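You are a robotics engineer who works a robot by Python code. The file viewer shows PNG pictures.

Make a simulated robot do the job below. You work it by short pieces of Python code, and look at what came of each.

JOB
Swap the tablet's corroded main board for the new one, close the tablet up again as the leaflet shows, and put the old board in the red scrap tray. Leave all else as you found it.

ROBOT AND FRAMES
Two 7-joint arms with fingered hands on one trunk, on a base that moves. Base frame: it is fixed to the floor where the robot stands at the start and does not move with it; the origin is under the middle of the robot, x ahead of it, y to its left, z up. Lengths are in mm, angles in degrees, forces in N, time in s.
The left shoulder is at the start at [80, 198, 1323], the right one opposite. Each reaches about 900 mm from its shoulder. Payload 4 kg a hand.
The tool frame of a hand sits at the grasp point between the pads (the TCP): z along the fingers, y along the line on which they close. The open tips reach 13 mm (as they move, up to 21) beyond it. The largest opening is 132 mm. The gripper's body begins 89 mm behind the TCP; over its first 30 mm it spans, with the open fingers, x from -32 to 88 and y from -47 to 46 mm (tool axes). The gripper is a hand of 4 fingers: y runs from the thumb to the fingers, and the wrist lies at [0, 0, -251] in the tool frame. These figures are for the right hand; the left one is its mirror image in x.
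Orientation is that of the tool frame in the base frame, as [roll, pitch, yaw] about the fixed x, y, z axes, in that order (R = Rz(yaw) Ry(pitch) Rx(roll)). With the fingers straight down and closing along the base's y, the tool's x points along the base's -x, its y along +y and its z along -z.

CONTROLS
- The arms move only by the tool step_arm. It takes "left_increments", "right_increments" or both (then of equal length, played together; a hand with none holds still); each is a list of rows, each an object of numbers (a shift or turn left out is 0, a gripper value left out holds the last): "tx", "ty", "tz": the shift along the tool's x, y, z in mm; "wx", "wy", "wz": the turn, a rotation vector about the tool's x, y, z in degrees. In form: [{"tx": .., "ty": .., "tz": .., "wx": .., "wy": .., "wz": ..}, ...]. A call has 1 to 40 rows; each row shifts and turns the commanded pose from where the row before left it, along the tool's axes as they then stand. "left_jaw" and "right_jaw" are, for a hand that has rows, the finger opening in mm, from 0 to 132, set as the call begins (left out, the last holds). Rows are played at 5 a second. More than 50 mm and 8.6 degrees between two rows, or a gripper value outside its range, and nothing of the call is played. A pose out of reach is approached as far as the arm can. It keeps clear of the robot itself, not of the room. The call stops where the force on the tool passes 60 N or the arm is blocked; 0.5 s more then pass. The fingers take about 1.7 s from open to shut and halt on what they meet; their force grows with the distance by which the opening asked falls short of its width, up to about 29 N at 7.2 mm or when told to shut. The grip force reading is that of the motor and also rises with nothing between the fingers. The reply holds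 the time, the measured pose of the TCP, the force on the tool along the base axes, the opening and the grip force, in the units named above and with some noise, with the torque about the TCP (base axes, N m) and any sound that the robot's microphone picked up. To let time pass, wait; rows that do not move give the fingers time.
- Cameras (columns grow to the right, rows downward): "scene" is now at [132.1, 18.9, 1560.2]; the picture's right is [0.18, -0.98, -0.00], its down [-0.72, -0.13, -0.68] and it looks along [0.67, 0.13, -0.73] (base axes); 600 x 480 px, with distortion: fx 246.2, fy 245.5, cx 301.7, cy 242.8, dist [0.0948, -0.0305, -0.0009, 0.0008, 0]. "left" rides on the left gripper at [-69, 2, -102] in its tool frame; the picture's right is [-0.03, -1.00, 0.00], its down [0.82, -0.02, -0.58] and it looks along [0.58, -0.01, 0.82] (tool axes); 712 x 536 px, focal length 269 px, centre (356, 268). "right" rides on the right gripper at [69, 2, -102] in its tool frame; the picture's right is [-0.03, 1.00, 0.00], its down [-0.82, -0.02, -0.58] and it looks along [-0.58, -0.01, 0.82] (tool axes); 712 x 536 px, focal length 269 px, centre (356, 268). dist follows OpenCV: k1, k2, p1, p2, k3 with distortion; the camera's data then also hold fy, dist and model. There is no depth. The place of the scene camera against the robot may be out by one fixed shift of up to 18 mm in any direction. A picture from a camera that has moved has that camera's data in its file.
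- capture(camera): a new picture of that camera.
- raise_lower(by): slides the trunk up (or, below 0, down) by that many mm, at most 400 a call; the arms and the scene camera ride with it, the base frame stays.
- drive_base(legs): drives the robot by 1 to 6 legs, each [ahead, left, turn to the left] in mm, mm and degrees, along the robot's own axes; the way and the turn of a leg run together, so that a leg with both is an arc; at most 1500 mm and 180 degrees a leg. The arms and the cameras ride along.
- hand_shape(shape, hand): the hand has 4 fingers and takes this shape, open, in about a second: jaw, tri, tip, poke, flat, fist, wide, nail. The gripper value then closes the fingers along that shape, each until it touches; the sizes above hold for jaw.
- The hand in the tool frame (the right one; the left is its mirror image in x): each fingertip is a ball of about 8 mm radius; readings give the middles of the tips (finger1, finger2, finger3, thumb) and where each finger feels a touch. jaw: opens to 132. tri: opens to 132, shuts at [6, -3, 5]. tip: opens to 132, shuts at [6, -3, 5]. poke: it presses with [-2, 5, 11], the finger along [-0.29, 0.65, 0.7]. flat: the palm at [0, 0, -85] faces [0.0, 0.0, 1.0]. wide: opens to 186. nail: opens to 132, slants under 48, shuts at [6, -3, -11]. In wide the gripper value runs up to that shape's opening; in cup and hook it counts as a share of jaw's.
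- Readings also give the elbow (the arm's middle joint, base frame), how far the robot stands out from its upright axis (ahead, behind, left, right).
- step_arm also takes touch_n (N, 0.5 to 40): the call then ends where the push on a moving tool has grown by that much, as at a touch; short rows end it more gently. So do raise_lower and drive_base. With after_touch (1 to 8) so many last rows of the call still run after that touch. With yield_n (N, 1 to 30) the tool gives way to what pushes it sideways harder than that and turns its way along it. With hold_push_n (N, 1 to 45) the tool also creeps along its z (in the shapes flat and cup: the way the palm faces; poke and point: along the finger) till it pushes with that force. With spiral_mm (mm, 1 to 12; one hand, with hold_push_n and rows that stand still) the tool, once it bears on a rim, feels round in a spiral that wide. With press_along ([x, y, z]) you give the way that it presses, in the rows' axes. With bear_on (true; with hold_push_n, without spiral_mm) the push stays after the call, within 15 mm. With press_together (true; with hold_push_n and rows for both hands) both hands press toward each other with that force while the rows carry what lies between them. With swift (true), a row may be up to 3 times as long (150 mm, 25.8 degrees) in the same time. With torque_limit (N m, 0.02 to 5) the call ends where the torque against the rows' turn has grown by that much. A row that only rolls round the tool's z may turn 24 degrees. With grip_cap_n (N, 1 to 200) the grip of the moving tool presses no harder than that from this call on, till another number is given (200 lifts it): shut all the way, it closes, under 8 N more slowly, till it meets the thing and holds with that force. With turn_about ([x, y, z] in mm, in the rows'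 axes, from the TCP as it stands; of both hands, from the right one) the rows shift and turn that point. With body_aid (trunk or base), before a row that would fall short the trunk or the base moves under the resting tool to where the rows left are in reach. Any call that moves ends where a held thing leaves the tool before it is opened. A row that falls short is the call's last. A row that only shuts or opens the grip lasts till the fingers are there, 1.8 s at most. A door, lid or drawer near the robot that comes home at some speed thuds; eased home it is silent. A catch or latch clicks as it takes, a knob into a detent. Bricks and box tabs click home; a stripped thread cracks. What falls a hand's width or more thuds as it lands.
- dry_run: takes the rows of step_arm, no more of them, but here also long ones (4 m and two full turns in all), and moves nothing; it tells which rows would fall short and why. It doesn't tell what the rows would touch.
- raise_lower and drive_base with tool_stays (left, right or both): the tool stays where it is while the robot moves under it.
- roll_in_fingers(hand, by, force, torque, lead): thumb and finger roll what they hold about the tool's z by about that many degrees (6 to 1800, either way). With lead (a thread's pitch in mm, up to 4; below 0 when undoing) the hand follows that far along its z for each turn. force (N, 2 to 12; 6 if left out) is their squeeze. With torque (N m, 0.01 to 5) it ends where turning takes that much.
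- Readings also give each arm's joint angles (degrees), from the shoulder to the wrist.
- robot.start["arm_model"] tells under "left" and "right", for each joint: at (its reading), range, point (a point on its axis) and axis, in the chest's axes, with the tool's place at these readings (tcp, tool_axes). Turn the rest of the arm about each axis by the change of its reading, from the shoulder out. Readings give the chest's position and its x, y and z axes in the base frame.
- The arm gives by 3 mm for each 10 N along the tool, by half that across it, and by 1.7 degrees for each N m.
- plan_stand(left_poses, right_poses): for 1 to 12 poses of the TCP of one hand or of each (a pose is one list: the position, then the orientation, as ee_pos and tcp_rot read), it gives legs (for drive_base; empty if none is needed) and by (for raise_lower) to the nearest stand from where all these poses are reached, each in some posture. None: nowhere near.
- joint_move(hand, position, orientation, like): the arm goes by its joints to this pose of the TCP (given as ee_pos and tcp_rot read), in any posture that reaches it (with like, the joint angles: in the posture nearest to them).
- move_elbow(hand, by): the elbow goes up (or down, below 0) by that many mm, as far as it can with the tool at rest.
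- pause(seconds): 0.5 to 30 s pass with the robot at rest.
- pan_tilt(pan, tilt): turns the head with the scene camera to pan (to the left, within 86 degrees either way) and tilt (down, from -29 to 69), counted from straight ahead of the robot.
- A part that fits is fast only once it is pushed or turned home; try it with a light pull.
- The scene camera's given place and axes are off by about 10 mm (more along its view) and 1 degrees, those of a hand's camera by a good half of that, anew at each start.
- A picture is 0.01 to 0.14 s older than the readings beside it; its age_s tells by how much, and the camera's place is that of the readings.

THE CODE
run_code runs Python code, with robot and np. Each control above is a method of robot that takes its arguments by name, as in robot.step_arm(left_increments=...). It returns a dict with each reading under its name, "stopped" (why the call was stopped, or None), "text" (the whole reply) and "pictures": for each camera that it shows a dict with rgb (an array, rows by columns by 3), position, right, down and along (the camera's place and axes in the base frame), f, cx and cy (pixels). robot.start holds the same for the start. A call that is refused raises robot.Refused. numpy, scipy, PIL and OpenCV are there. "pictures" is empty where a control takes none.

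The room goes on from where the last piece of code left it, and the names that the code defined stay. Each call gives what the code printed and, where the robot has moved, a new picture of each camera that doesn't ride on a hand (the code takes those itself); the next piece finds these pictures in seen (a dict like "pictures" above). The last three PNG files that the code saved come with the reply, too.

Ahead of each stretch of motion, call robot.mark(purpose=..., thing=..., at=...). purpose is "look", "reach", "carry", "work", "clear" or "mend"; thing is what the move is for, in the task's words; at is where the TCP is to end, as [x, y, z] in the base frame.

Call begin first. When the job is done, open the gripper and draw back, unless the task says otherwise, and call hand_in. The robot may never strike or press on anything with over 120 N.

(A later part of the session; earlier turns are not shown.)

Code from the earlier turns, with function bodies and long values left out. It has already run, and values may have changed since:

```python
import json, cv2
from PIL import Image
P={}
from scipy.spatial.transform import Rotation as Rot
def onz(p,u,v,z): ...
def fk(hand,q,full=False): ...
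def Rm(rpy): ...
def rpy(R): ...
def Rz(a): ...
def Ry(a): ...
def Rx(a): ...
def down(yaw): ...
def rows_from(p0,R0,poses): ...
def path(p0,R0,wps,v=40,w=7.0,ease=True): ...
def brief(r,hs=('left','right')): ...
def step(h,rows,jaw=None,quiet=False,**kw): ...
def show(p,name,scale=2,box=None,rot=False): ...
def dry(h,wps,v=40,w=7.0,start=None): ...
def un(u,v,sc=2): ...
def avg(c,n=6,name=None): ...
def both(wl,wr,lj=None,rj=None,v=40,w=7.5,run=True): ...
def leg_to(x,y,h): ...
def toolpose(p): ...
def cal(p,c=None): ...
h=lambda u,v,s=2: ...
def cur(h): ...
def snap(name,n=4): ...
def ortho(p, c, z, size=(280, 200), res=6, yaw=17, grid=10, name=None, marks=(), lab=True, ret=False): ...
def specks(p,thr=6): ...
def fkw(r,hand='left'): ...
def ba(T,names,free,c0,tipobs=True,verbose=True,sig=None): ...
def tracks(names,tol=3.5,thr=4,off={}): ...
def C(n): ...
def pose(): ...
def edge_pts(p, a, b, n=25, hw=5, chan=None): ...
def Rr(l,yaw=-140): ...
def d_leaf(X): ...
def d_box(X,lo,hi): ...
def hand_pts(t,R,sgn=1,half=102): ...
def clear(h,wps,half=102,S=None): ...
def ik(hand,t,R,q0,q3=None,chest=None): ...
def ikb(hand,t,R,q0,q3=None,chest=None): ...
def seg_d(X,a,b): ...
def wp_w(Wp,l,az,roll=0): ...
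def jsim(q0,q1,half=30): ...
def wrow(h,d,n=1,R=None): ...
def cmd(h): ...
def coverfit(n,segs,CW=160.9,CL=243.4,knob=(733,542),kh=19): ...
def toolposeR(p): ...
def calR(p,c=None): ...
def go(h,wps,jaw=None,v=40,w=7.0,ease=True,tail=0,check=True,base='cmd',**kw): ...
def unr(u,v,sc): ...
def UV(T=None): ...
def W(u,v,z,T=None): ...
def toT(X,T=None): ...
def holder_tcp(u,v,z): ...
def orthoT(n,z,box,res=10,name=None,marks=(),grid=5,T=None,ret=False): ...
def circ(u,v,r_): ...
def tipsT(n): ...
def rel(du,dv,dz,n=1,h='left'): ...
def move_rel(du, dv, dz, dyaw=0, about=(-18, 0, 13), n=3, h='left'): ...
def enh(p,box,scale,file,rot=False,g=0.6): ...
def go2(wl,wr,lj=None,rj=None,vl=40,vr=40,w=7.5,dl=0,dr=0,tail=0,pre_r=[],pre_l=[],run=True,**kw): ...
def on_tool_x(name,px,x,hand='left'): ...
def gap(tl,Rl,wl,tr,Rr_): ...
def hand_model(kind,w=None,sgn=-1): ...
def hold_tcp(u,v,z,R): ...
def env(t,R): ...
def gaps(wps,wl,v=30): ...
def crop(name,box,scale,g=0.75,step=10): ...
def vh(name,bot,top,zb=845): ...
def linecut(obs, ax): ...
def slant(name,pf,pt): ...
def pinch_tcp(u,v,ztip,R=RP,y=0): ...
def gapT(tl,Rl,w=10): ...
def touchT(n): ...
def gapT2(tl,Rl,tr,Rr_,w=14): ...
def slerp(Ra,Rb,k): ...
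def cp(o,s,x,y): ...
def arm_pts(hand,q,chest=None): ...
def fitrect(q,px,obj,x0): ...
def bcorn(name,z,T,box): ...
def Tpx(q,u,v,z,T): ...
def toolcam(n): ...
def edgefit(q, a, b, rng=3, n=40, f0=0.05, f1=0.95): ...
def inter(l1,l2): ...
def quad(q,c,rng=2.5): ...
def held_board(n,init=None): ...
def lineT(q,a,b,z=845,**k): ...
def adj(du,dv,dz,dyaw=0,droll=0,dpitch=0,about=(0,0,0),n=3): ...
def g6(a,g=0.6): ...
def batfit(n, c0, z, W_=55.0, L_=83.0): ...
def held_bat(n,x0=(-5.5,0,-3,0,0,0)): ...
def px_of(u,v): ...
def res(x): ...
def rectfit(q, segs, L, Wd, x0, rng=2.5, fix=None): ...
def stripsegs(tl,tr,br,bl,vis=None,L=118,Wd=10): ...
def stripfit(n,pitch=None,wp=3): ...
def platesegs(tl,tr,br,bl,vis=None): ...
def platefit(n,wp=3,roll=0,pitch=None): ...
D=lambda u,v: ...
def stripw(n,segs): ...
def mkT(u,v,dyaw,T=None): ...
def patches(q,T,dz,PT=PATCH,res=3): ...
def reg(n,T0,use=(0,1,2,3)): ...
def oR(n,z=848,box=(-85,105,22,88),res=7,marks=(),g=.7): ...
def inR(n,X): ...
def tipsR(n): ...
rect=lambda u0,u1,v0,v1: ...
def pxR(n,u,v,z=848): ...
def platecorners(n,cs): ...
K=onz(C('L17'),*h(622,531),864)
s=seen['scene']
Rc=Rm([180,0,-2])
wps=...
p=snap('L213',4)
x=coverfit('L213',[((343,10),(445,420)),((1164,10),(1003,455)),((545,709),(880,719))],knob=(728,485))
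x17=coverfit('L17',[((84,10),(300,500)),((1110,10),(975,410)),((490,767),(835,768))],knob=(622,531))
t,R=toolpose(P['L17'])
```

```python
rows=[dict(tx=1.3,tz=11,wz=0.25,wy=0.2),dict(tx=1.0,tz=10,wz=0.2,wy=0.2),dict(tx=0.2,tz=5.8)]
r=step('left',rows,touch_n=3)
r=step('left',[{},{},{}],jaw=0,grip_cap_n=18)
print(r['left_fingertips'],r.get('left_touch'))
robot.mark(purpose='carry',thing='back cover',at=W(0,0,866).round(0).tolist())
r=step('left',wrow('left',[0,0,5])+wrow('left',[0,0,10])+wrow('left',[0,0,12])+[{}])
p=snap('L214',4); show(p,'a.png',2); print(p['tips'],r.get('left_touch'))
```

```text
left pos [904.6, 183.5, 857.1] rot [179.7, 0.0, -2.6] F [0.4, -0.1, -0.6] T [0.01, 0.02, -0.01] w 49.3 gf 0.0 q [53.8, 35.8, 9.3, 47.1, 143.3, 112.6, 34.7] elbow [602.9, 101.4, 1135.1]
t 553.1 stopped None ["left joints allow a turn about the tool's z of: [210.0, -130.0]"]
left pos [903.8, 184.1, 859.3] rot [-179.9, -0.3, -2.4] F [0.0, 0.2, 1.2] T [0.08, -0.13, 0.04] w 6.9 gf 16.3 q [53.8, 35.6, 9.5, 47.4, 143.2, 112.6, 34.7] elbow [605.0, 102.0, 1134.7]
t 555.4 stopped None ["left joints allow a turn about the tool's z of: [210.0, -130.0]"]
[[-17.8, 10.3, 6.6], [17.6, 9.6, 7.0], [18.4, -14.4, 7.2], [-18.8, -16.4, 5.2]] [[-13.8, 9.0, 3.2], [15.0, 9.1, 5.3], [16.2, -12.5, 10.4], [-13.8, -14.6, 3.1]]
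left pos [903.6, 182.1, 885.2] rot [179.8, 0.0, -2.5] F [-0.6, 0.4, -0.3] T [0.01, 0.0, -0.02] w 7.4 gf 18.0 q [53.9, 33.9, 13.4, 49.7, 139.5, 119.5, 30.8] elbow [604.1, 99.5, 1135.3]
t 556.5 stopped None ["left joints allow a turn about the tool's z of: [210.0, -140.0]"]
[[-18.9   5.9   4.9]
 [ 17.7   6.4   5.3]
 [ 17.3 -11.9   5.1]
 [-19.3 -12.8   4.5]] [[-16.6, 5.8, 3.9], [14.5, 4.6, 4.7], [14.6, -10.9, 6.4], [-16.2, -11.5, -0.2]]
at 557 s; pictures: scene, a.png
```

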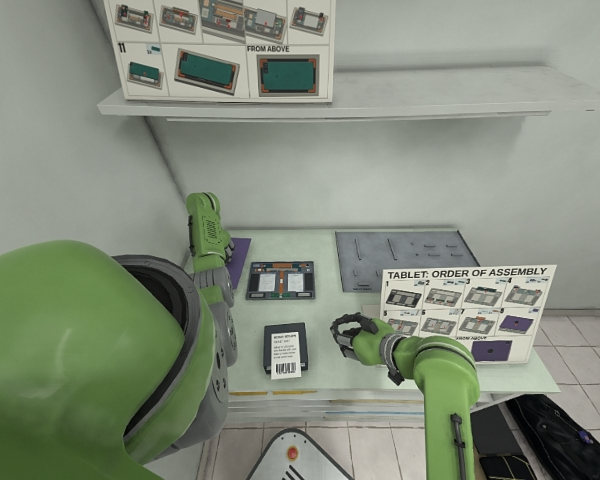

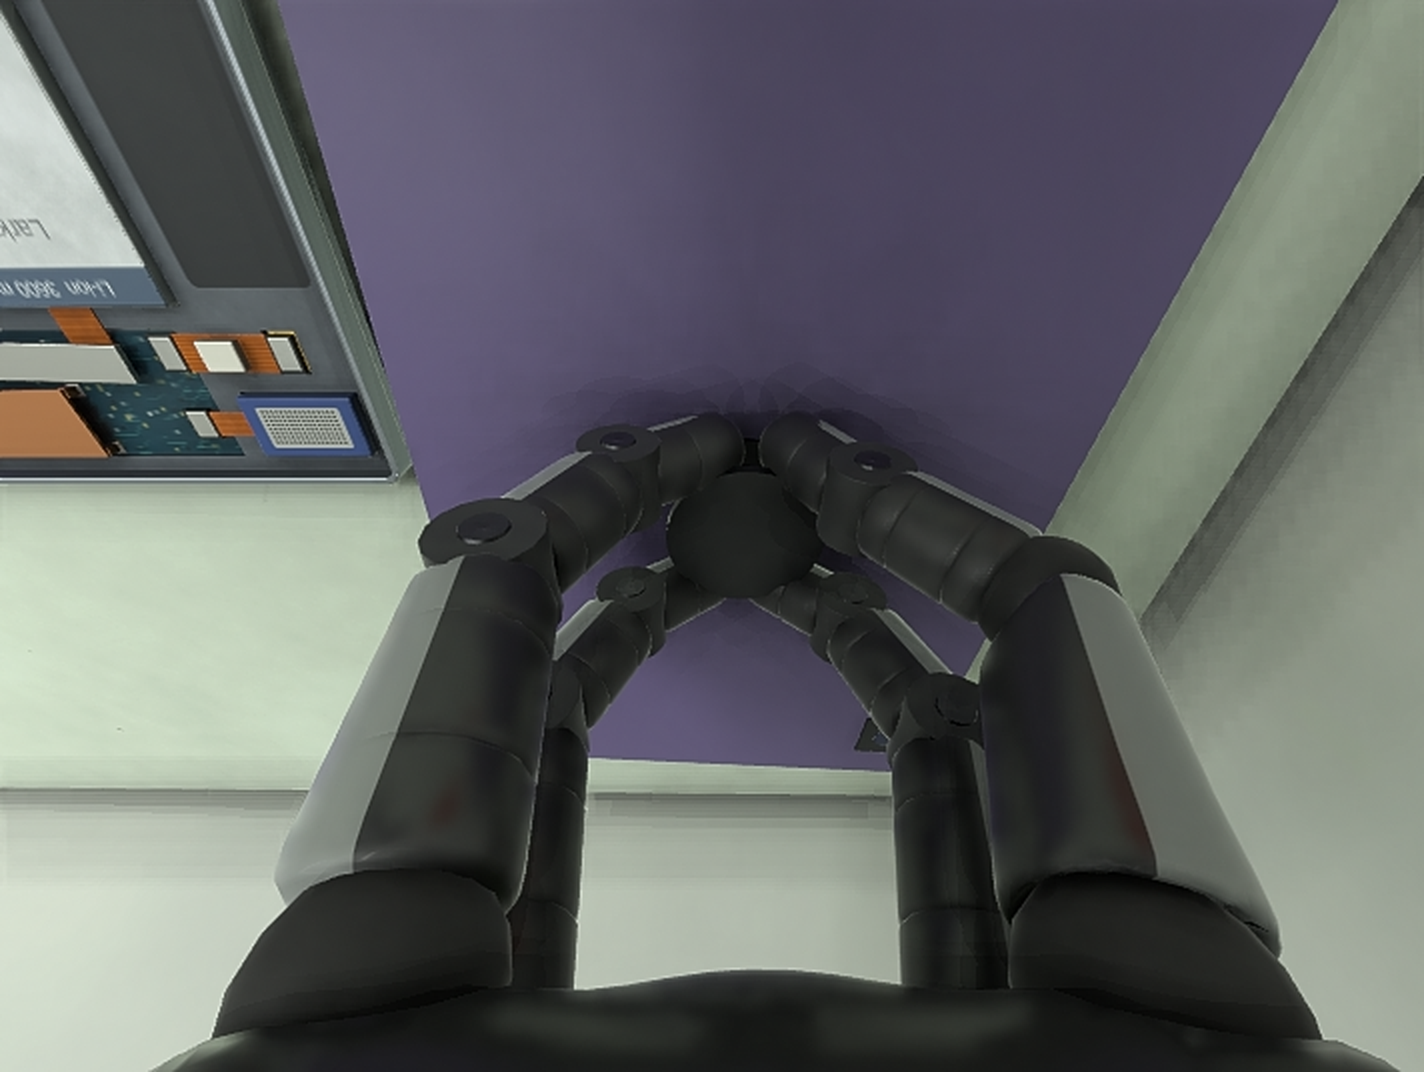

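```python
segsC=[((281,10),(420,490)),((1331,10),(1050,520)),((597,757),(885,771))]
xc=coverfit('L214',segsC,knob=(745,536))
TF=dict(c=np.array([830.6,-32.1,0.]),yaw=-0.77)
def covertarget(xc,z,T=None,du=0,dv=0,dyaw=0):
    T=T or TF; Rw=Rm([180,0,T['yaw']-90+dyaw]); Rt=Rw@Rot.from_rotvec(np.radians(xc[3:])).as_matrix().T
    return W(du,dv,z,T)-Rt@xc[:3],Rt
tg,Rt=covertarget(xc,863); print(tg,Rot.from_matrix(Rt).as_euler('xyz',degrees=True))
p0=cmd('left'); R0=cur('left')[1]
wps=[(p0+np.array([-6,-30,6.]),slerp(R0,Rt,0.08)),(tg+np.array([6,20,13.]),slerp(R0,Rt,0.92)),(tg,Rt)]
print(dry('left',wps,v=20,w=6))
r=go('left',wps,v=20,w=6,tail=2)
p=snap('L215',8); show(p,'a.png',2); print(p['tips'])
pr=robot.capture(camera='right')['pictures']['right']; P['R215']=pr; show(pr,'b.png',2)
```

```text
[-2.83 -3.28 13.97 -0.26 -0.83  2.87] 0.47516490758798113
[827.36 -34.84 876.99] [-179.76   -0.84  -87.9 ]
(17, 'every row is in reach')
left pos [827.0, -35.3, 877.5] rot [-179.7, -0.8, -88.1] F [0.9, -1.0, -0.8] T [0.01, -0.03, 0.0] w 7.4 gf 18.3 q [29.8, 5.2, 34.0, 65.1, 133.3, 130.6, -37.3] elbow [526.0, 12.1, 1090.2]
t 560.4 stopped None ["left joints allow a turn about the tool's z of: [140.0, -210.0]"]
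[[-18.1   5.1   4.4]
 [ 18.5   5.2   4.7]
 [ 18.  -11.3   5.2]
 [-19.6 -13.    4.1]]
at 560 s; pictures: scene, a.png, b.png
```

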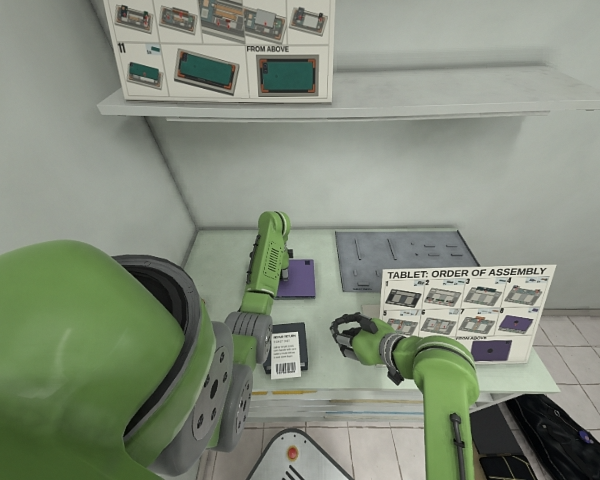

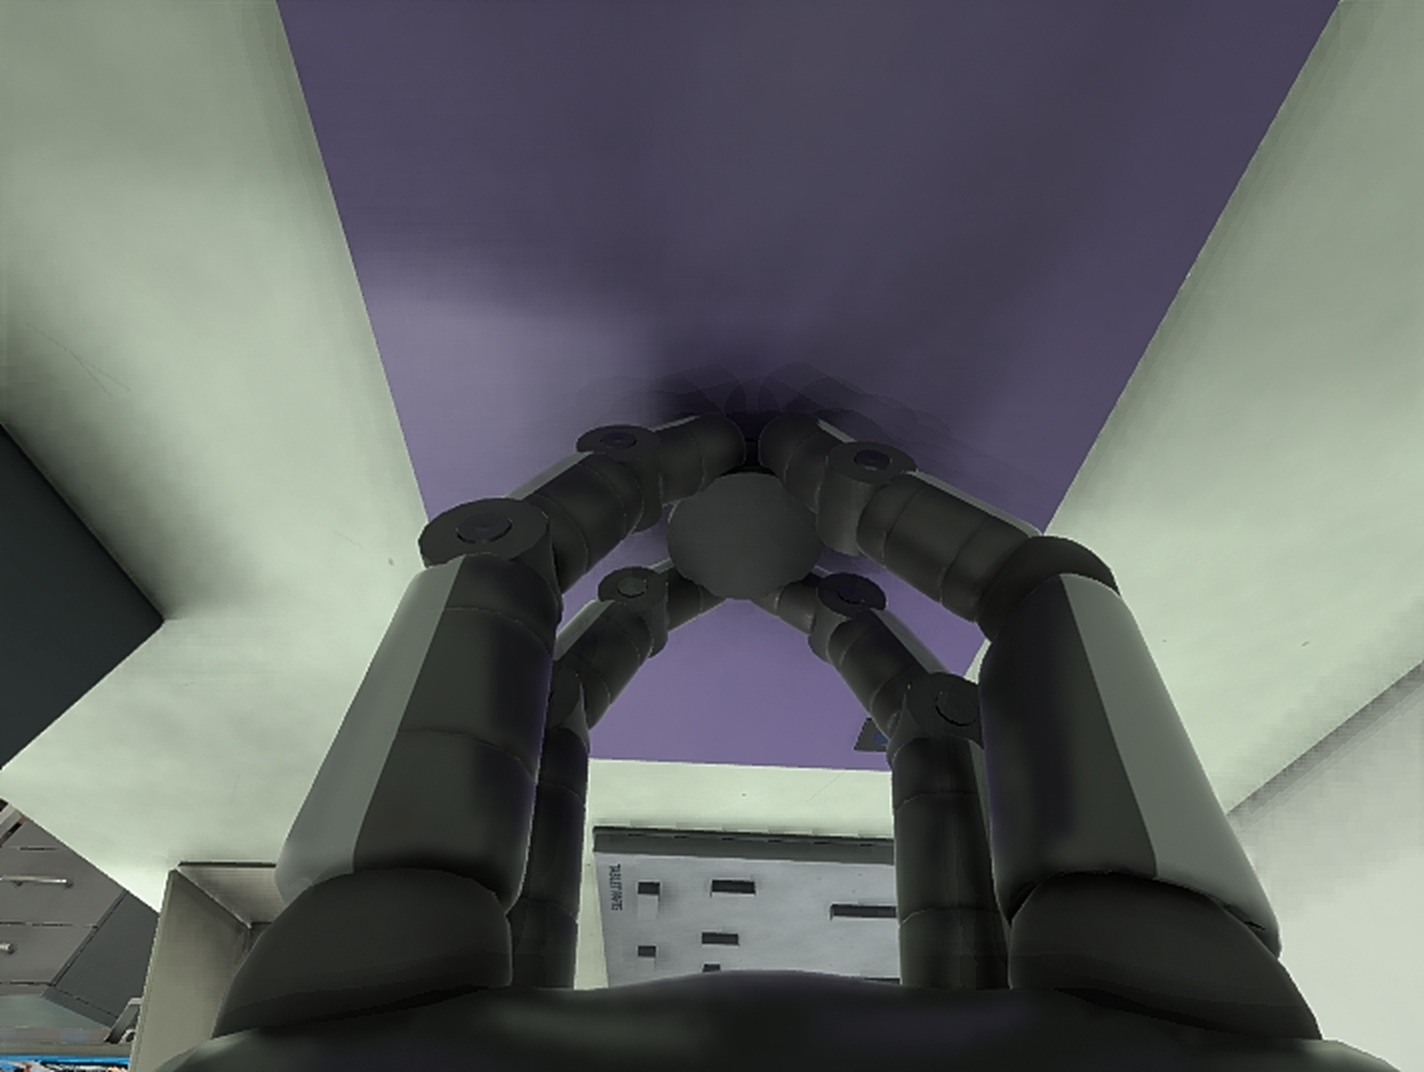

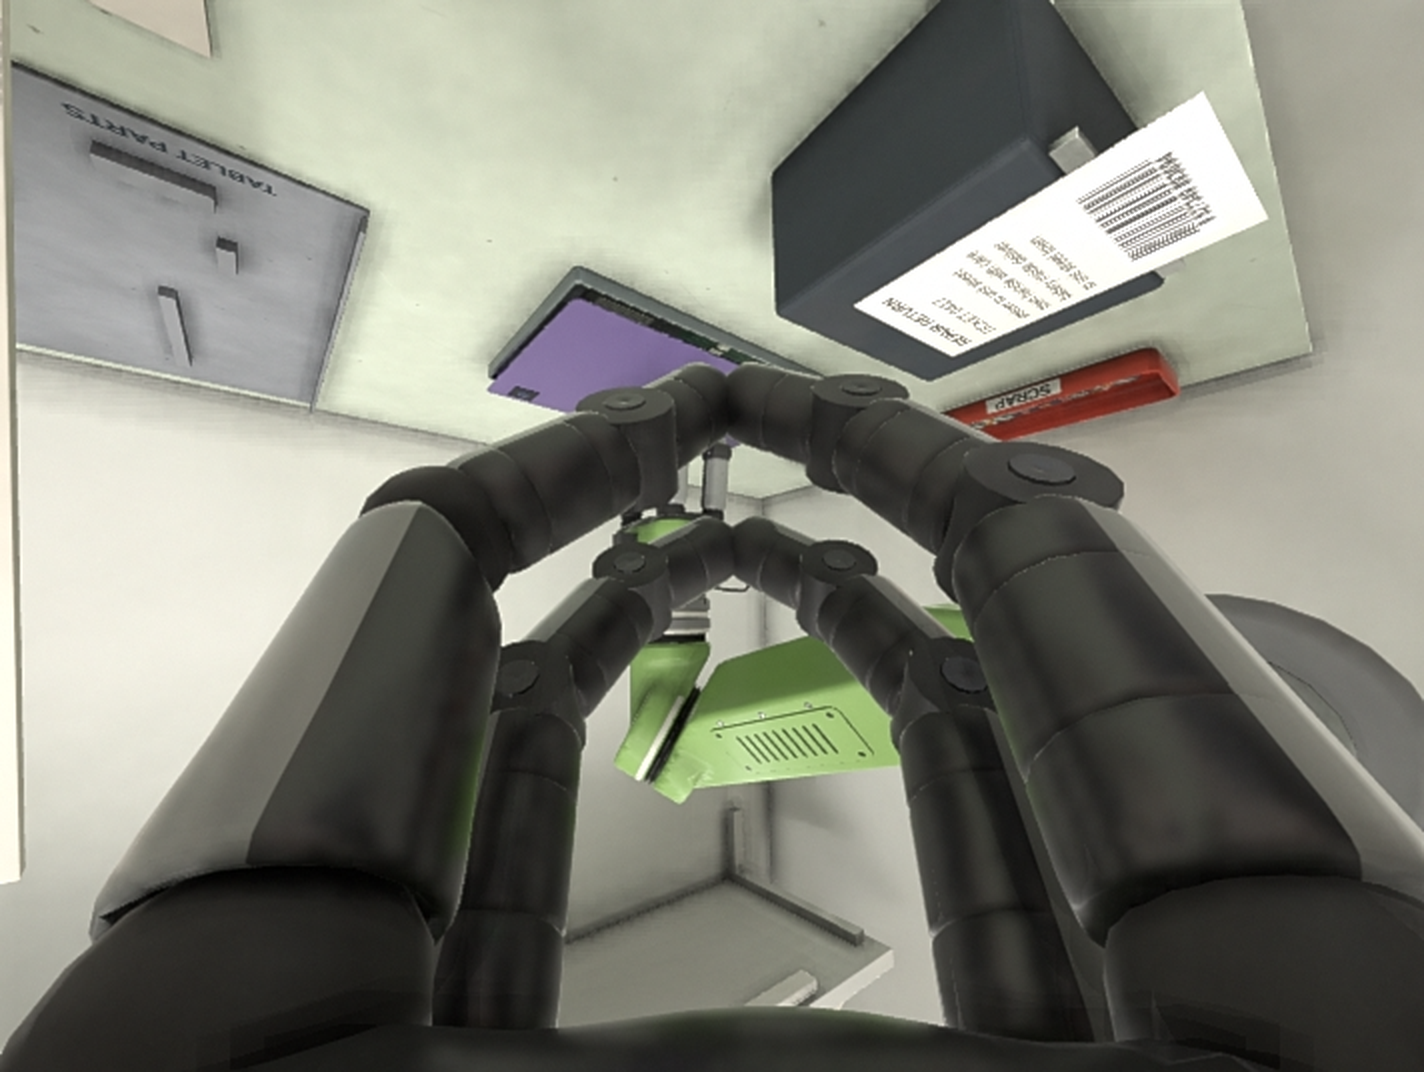

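```python
def bench(n,name,box=(-170,230,-150,230),res=3.2,dz=0):
    q=C(n); im=ortho(q,TF['c'],840+dz,box,res,TF['yaw'],ret=True).astype(np.float32).mean(2)
    hp=im/ (cv2.GaussianBlur(im,(0,0),7)+3); return np.clip(128+ (hp-1)*900,0,255).astype(np.uint8)
A=bench('L212','a',dz=2.6); B=bench('L215','b')
Image.fromarray(np.stack([A,B,B],-1)).save('a.png')
xc=coverfit('L215',segsC,knob=(745,536)); t,R=toolpose(P['L215']); print(toT(t+R@xc[:3]),Rot.from_matrix(R@Rot.from_rotvec(np.radians(xc[3:])).as_matrix()).as_euler('xyz',degrees=True))
Image.fromarray(oR('L212',850.7,(-130,130,-90,90),5,marks=[rect(-121.7,121.7,-80.5,80.5)])).save('b.png')
```

```text
[-2.93 -3.28 13.81 -0.42 -0.84  2.98] 0.6043874406240679
[ -1.65   0.45 863.24] [179.93   0.15 -91.1 ]
at 560 s; pictures: a.png, b.png
```

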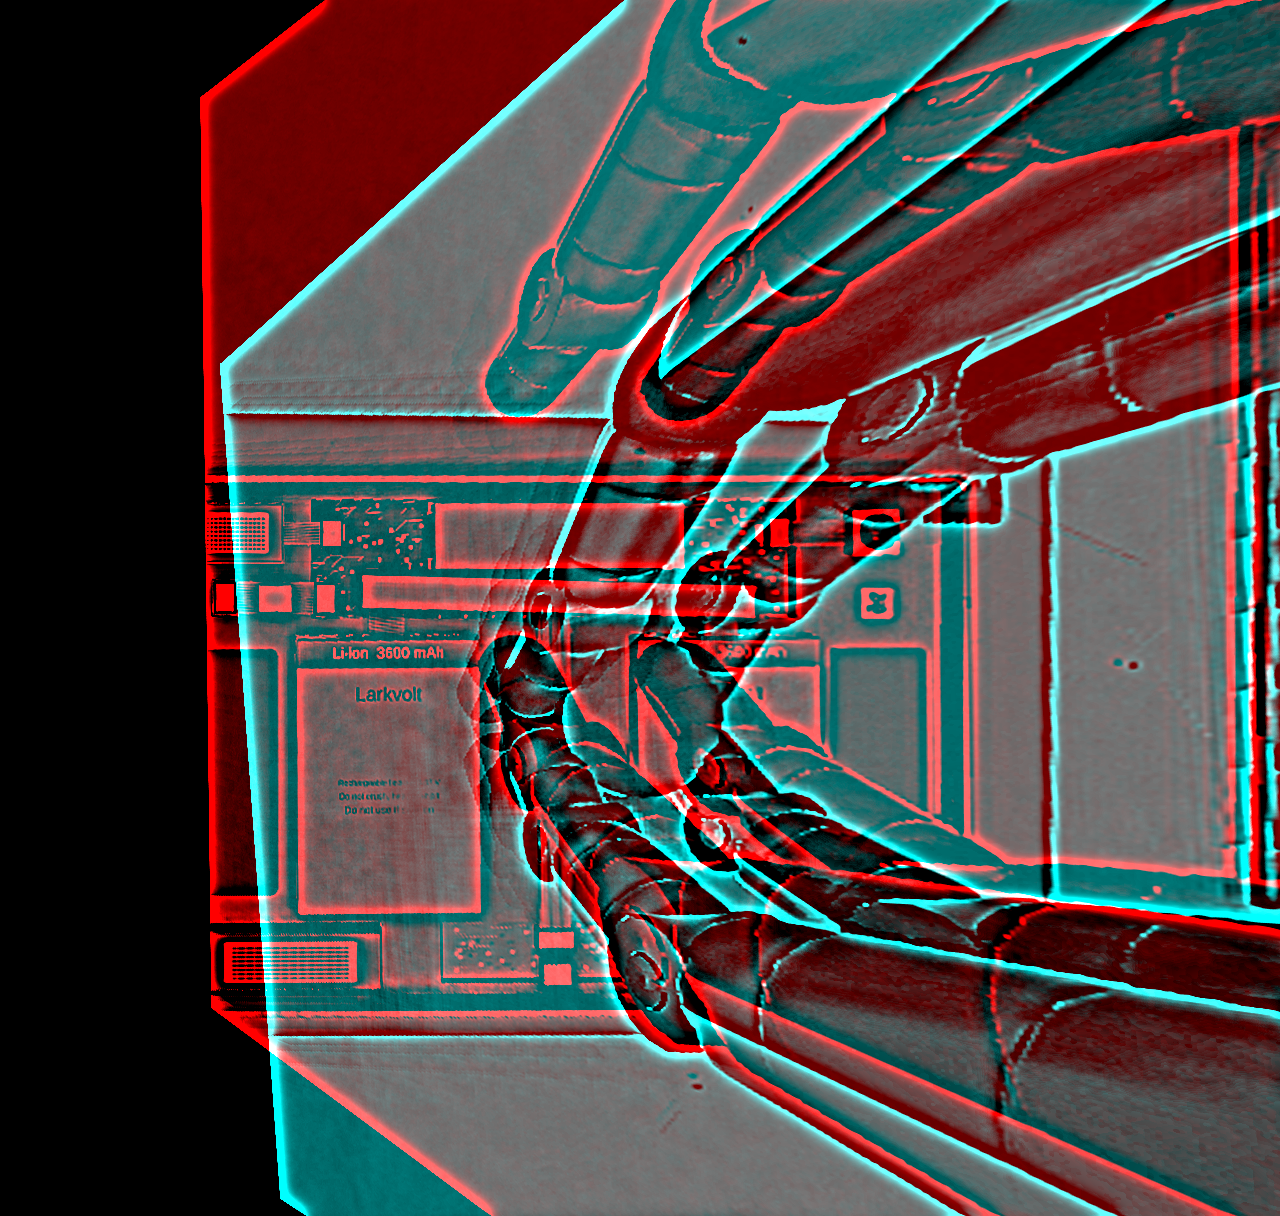

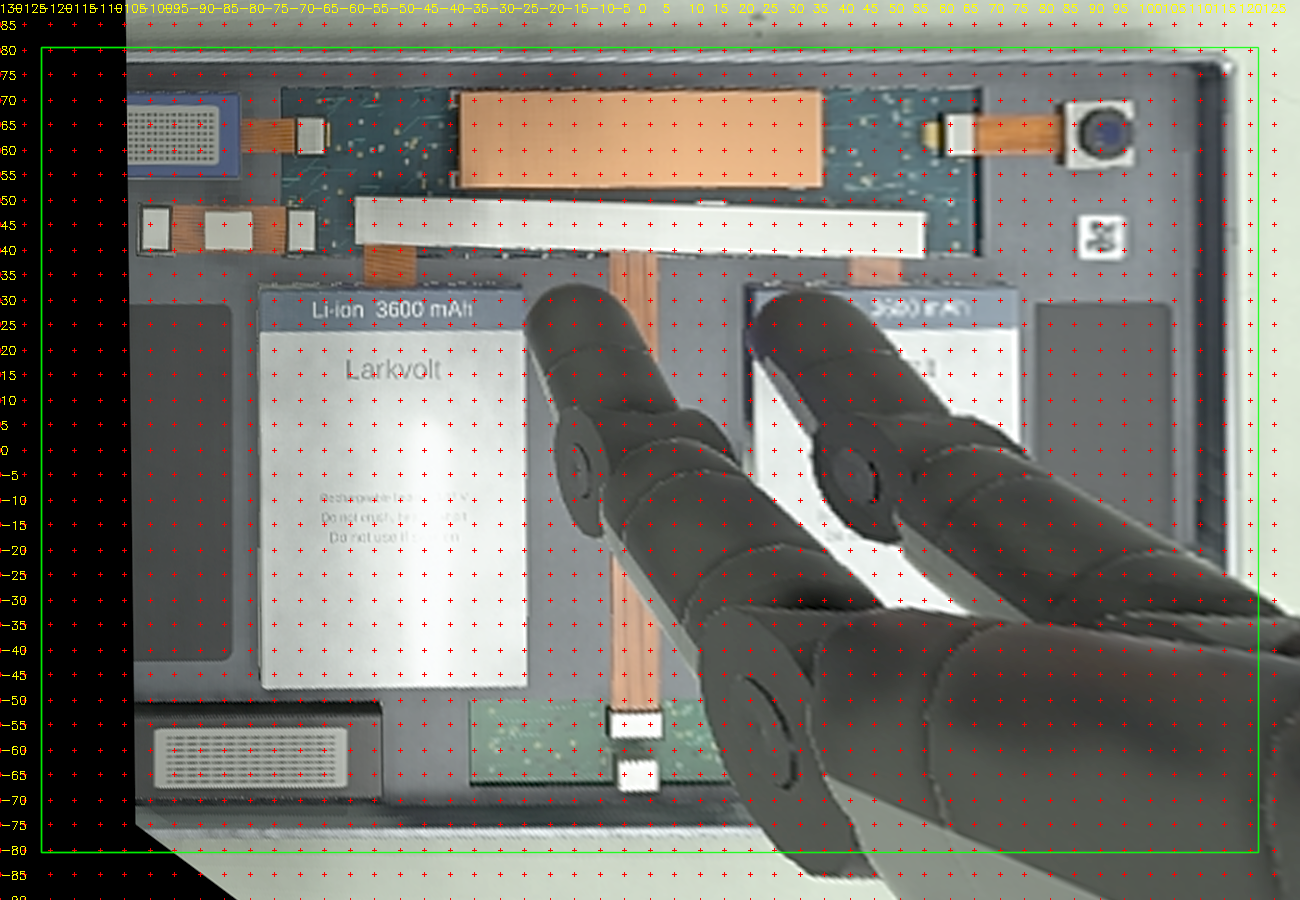

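```python
Image.fromarray(np.hstack([crop('L212',(360,0,430,380),3,0.7),np.zeros((1140,10,3),np.uint8),np.vstack([crop('L212',(0,0,160,280),3,0.7),crop('L212',(235,320,395,420),3,0.7)])])).save('a.png')
im=ortho(C('L212'),TF['c'],850.5,(-110,130,-90,90),5.5,TF['yaw'],5,None,[rect(-121.7,121.7,-80.5,80.5)]); Image.fromarray(g6(im,.8)).save('b.png')
```

```text
at 560 s; pictures: a.png, b.png
```

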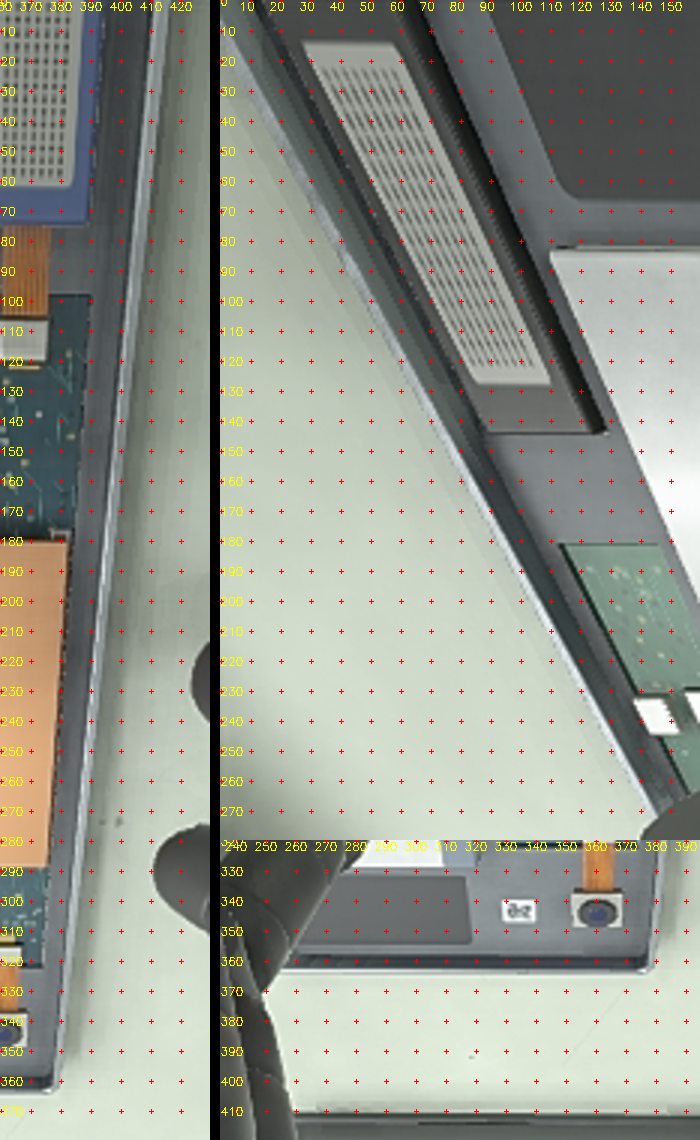

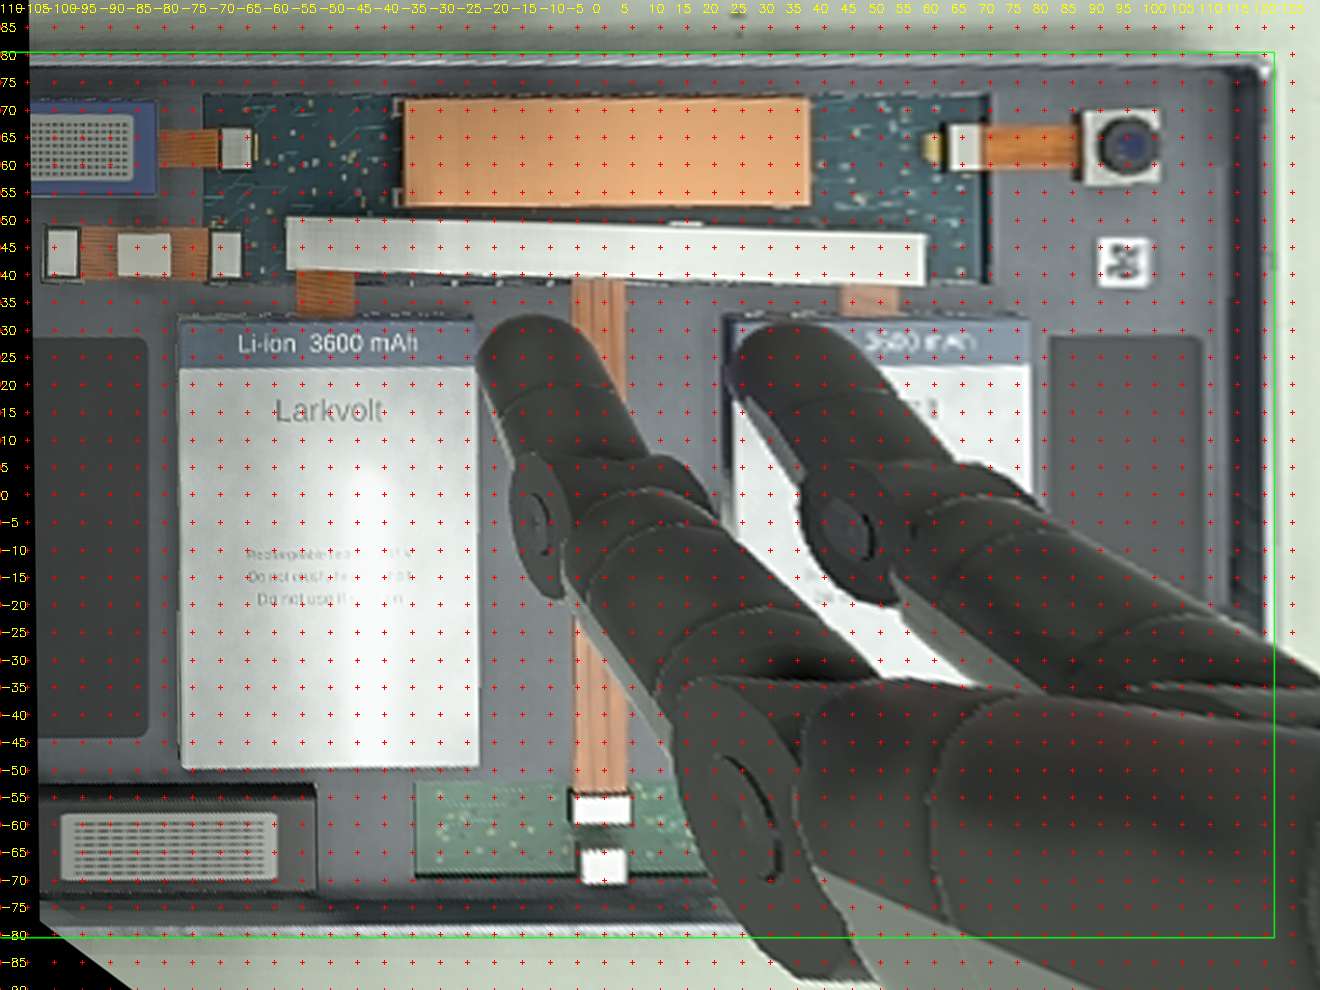

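```python
r=step('left',adj(1.7,-0.35,-8,dyaw=0.35,about=tuple(xc[:3]),n=3)+[{}],touch_n=3)
p=snap('L216',8)
xc=coverfit('L216',segsC,knob=(745,536)); t,R=toolpose(P['L216']); print(toT(t+R@xc[:3]),Rot.from_matrix(R@Rot.from_rotvec(np.radians(xc[3:])).as_matrix()).as_euler('xyz',degrees=True))
show(p,'a.png',2)
P['R216']=avg('right',6,'R216'); Image.fromarray(crop('R216',(235,120,425,215),7,0.7)).save('b.png')
```

```text
left pos [825.2, -35.2, 868.0] rot [-179.7, -0.8, -88.0] F [-0.6, 0.3, -1.2] T [-0.02, -0.04, 0.02] w 7.4 gf 18.1 q [29.8, 5.4, 32.7, 65.1, 134.6, 128.7, -35.9] elbow [519.3, 11.6, 1083.9]
t 561.5 stopped None ["left joints allow a turn about the tool's z of: [140.0, -210.0]"]
[-2.94 -3.27 13.79 -0.43 -0.84  2.97] 0.5931420335798965
[ -0.35  -1.34 853.65] [179.84   0.06 -91.04]
at 562 s; pictures: scene, a.png, b.png
```

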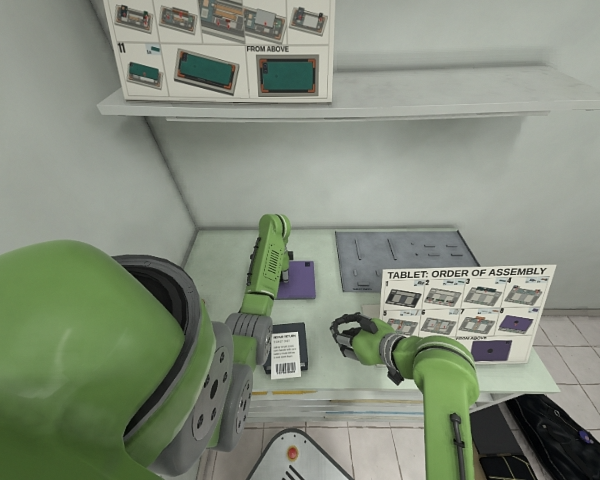

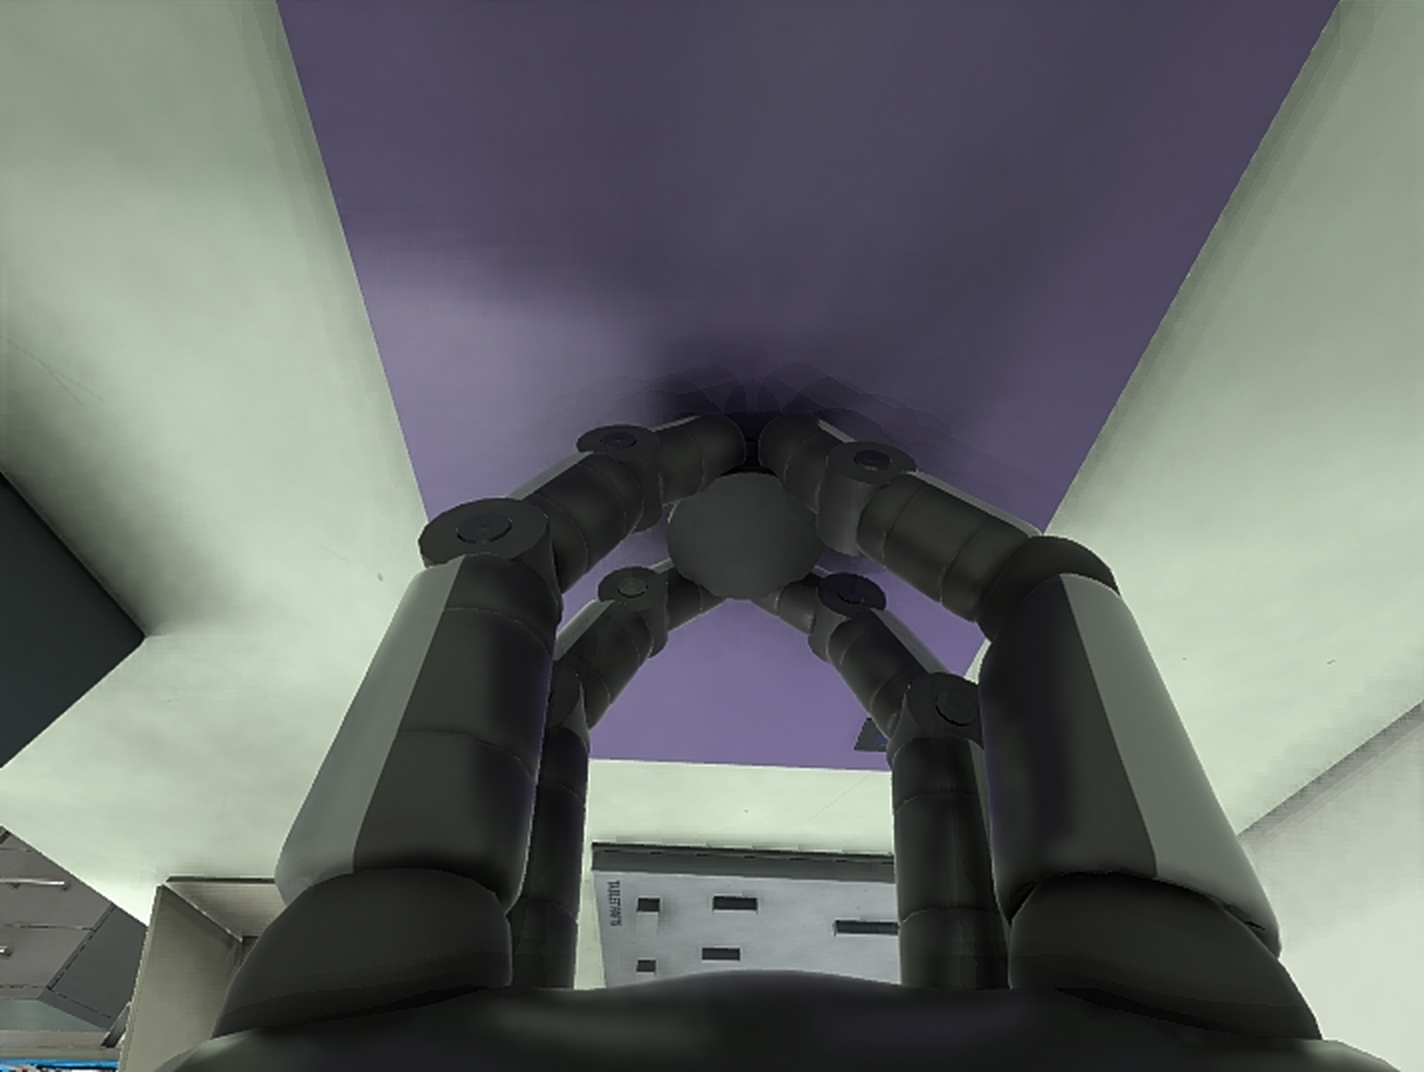

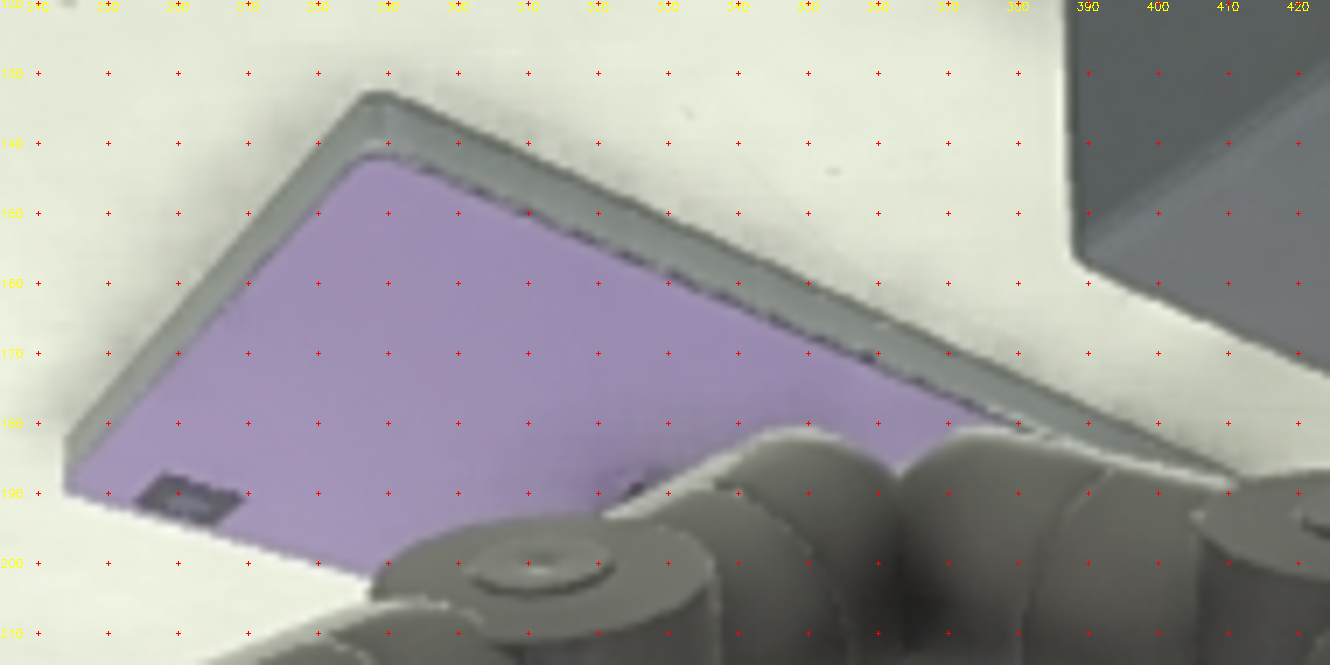

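```python
def speck(n,u,v,r=4):
    g=P[n]['rgb'].astype(np.float32).mean(2); d=cv2.GaussianBlur(g,(0,0),3)-cv2.GaussianBlur(g,(0,0),0.6)
    x,y=map(int,np.round(h(u,v))); w=np.clip(d[y-r:y+r+1,x-r:x+r+1],0,None); w=np.clip(w-0.4*w.max(),0,None); yy,xx=np.mgrid[-r:r+1,-r:r+1]
    return x+(w*xx).sum()/w.sum(),y+(w*yy).sum()/w.sum()
SP={'L212':[(253,580),(637,785)],'L215':[(391,562),(744,795),(1164,641),(1304,643)],'L216':[(381,577),(746,811),(1184,659),(1331,662)]}
for n,s in SP.items():
    for z in (839,840,841):
        print(n,z,[toT(onz(C(n),*speck(n,*a),z))[:2].round(1).tolist() for a in s])
```

```text
L212 839 [[49.5, -110.2], [185.7, 22.1]]
L212 840 [[48.6, -109.1], [184.0, 22.3]]
L212 841 [[47.8, -108.0], [182.2, 22.5]]
L215 839 [[48.8, -110.3], [186.1, 22.2], [65.5, 165.8], [63.0, 218.8]]
L215 840 [[48.0, -109.6], [184.2, 22.0], [64.6, 164.6], [62.1, 217.1]]
L215 841 [[47.1, -108.9], [182.4, 21.7], [63.6, 163.3], [61.1, 215.4]]
L216 839 [[48.9, -110.6], [184.4, 20.9], [65.5, 163.9], [63.0, 216.5]]
L216 840 [[48.0, -109.9], [182.5, 20.6], [64.4, 162.5], [62.0, 214.7]]
L216 841 [[47.1, -109.1], [180.5, 20.4], [63.4, 161.1], [61.0, 212.9]]
at 562 s; pictures: none, as the robot has not moved
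```

```python
r=step('left',adj(0.7,0.3,-1.0,dyaw=0.25,about=tuple(xc[:3]),n=1)+rel(0,0,-4.5,3),touch_n=3)
p=snap('L217',6)
xc2=coverfit('L217',segsC,knob=(745,536)); t,R=toolpose(P['L217']); print(toT(t+R@xc2[:3]),Rot.from_matrix(R@Rot.from_rotvec(np.radians(xc2[3:])).as_matrix()).as_euler('xyz',degrees=True))
show(p,'a.png',2)
P['R217']=avg('right',6,'R217'); Image.fromarray(crop('R217',(235,120,425,215),7,0.7)).save('b.png')
```

```text
left pos [826.0, -37.2, 866.2] rot [-179.7, -1.0, -87.6] F [-1.5, -0.1, -0.8] T [-0.12, -0.03, -0.02] w 7.3 gf 17.9 q [29.7, 5.8, 32.1, 64.9, 135.2, 128.1, -34.9] elbow [524.3, 9.5, 1084.8]
t 562.8 stopped stopped in row 4 (left hand): the force on the tool changed by as much as was asked; the commanded pose now lies on the row's line, as far along as the tool got ["left joints allow a turn about the tool's z of: [140.0, -210.0]", 'heard: snap', "stopped in row 4 (left hand): the force on the tool changed by as much as was asked; the commanded pose now lies on the row's line, as far along as the tool got"]
[-2.93 -3.27 13.75 -0.27 -0.67  2.87] 0.4848049164954489
[  1.38  -0.59 851.54] [-179.95   -0.22  -90.32]
at 563 s; pictures: scene, a.png, b.png
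```

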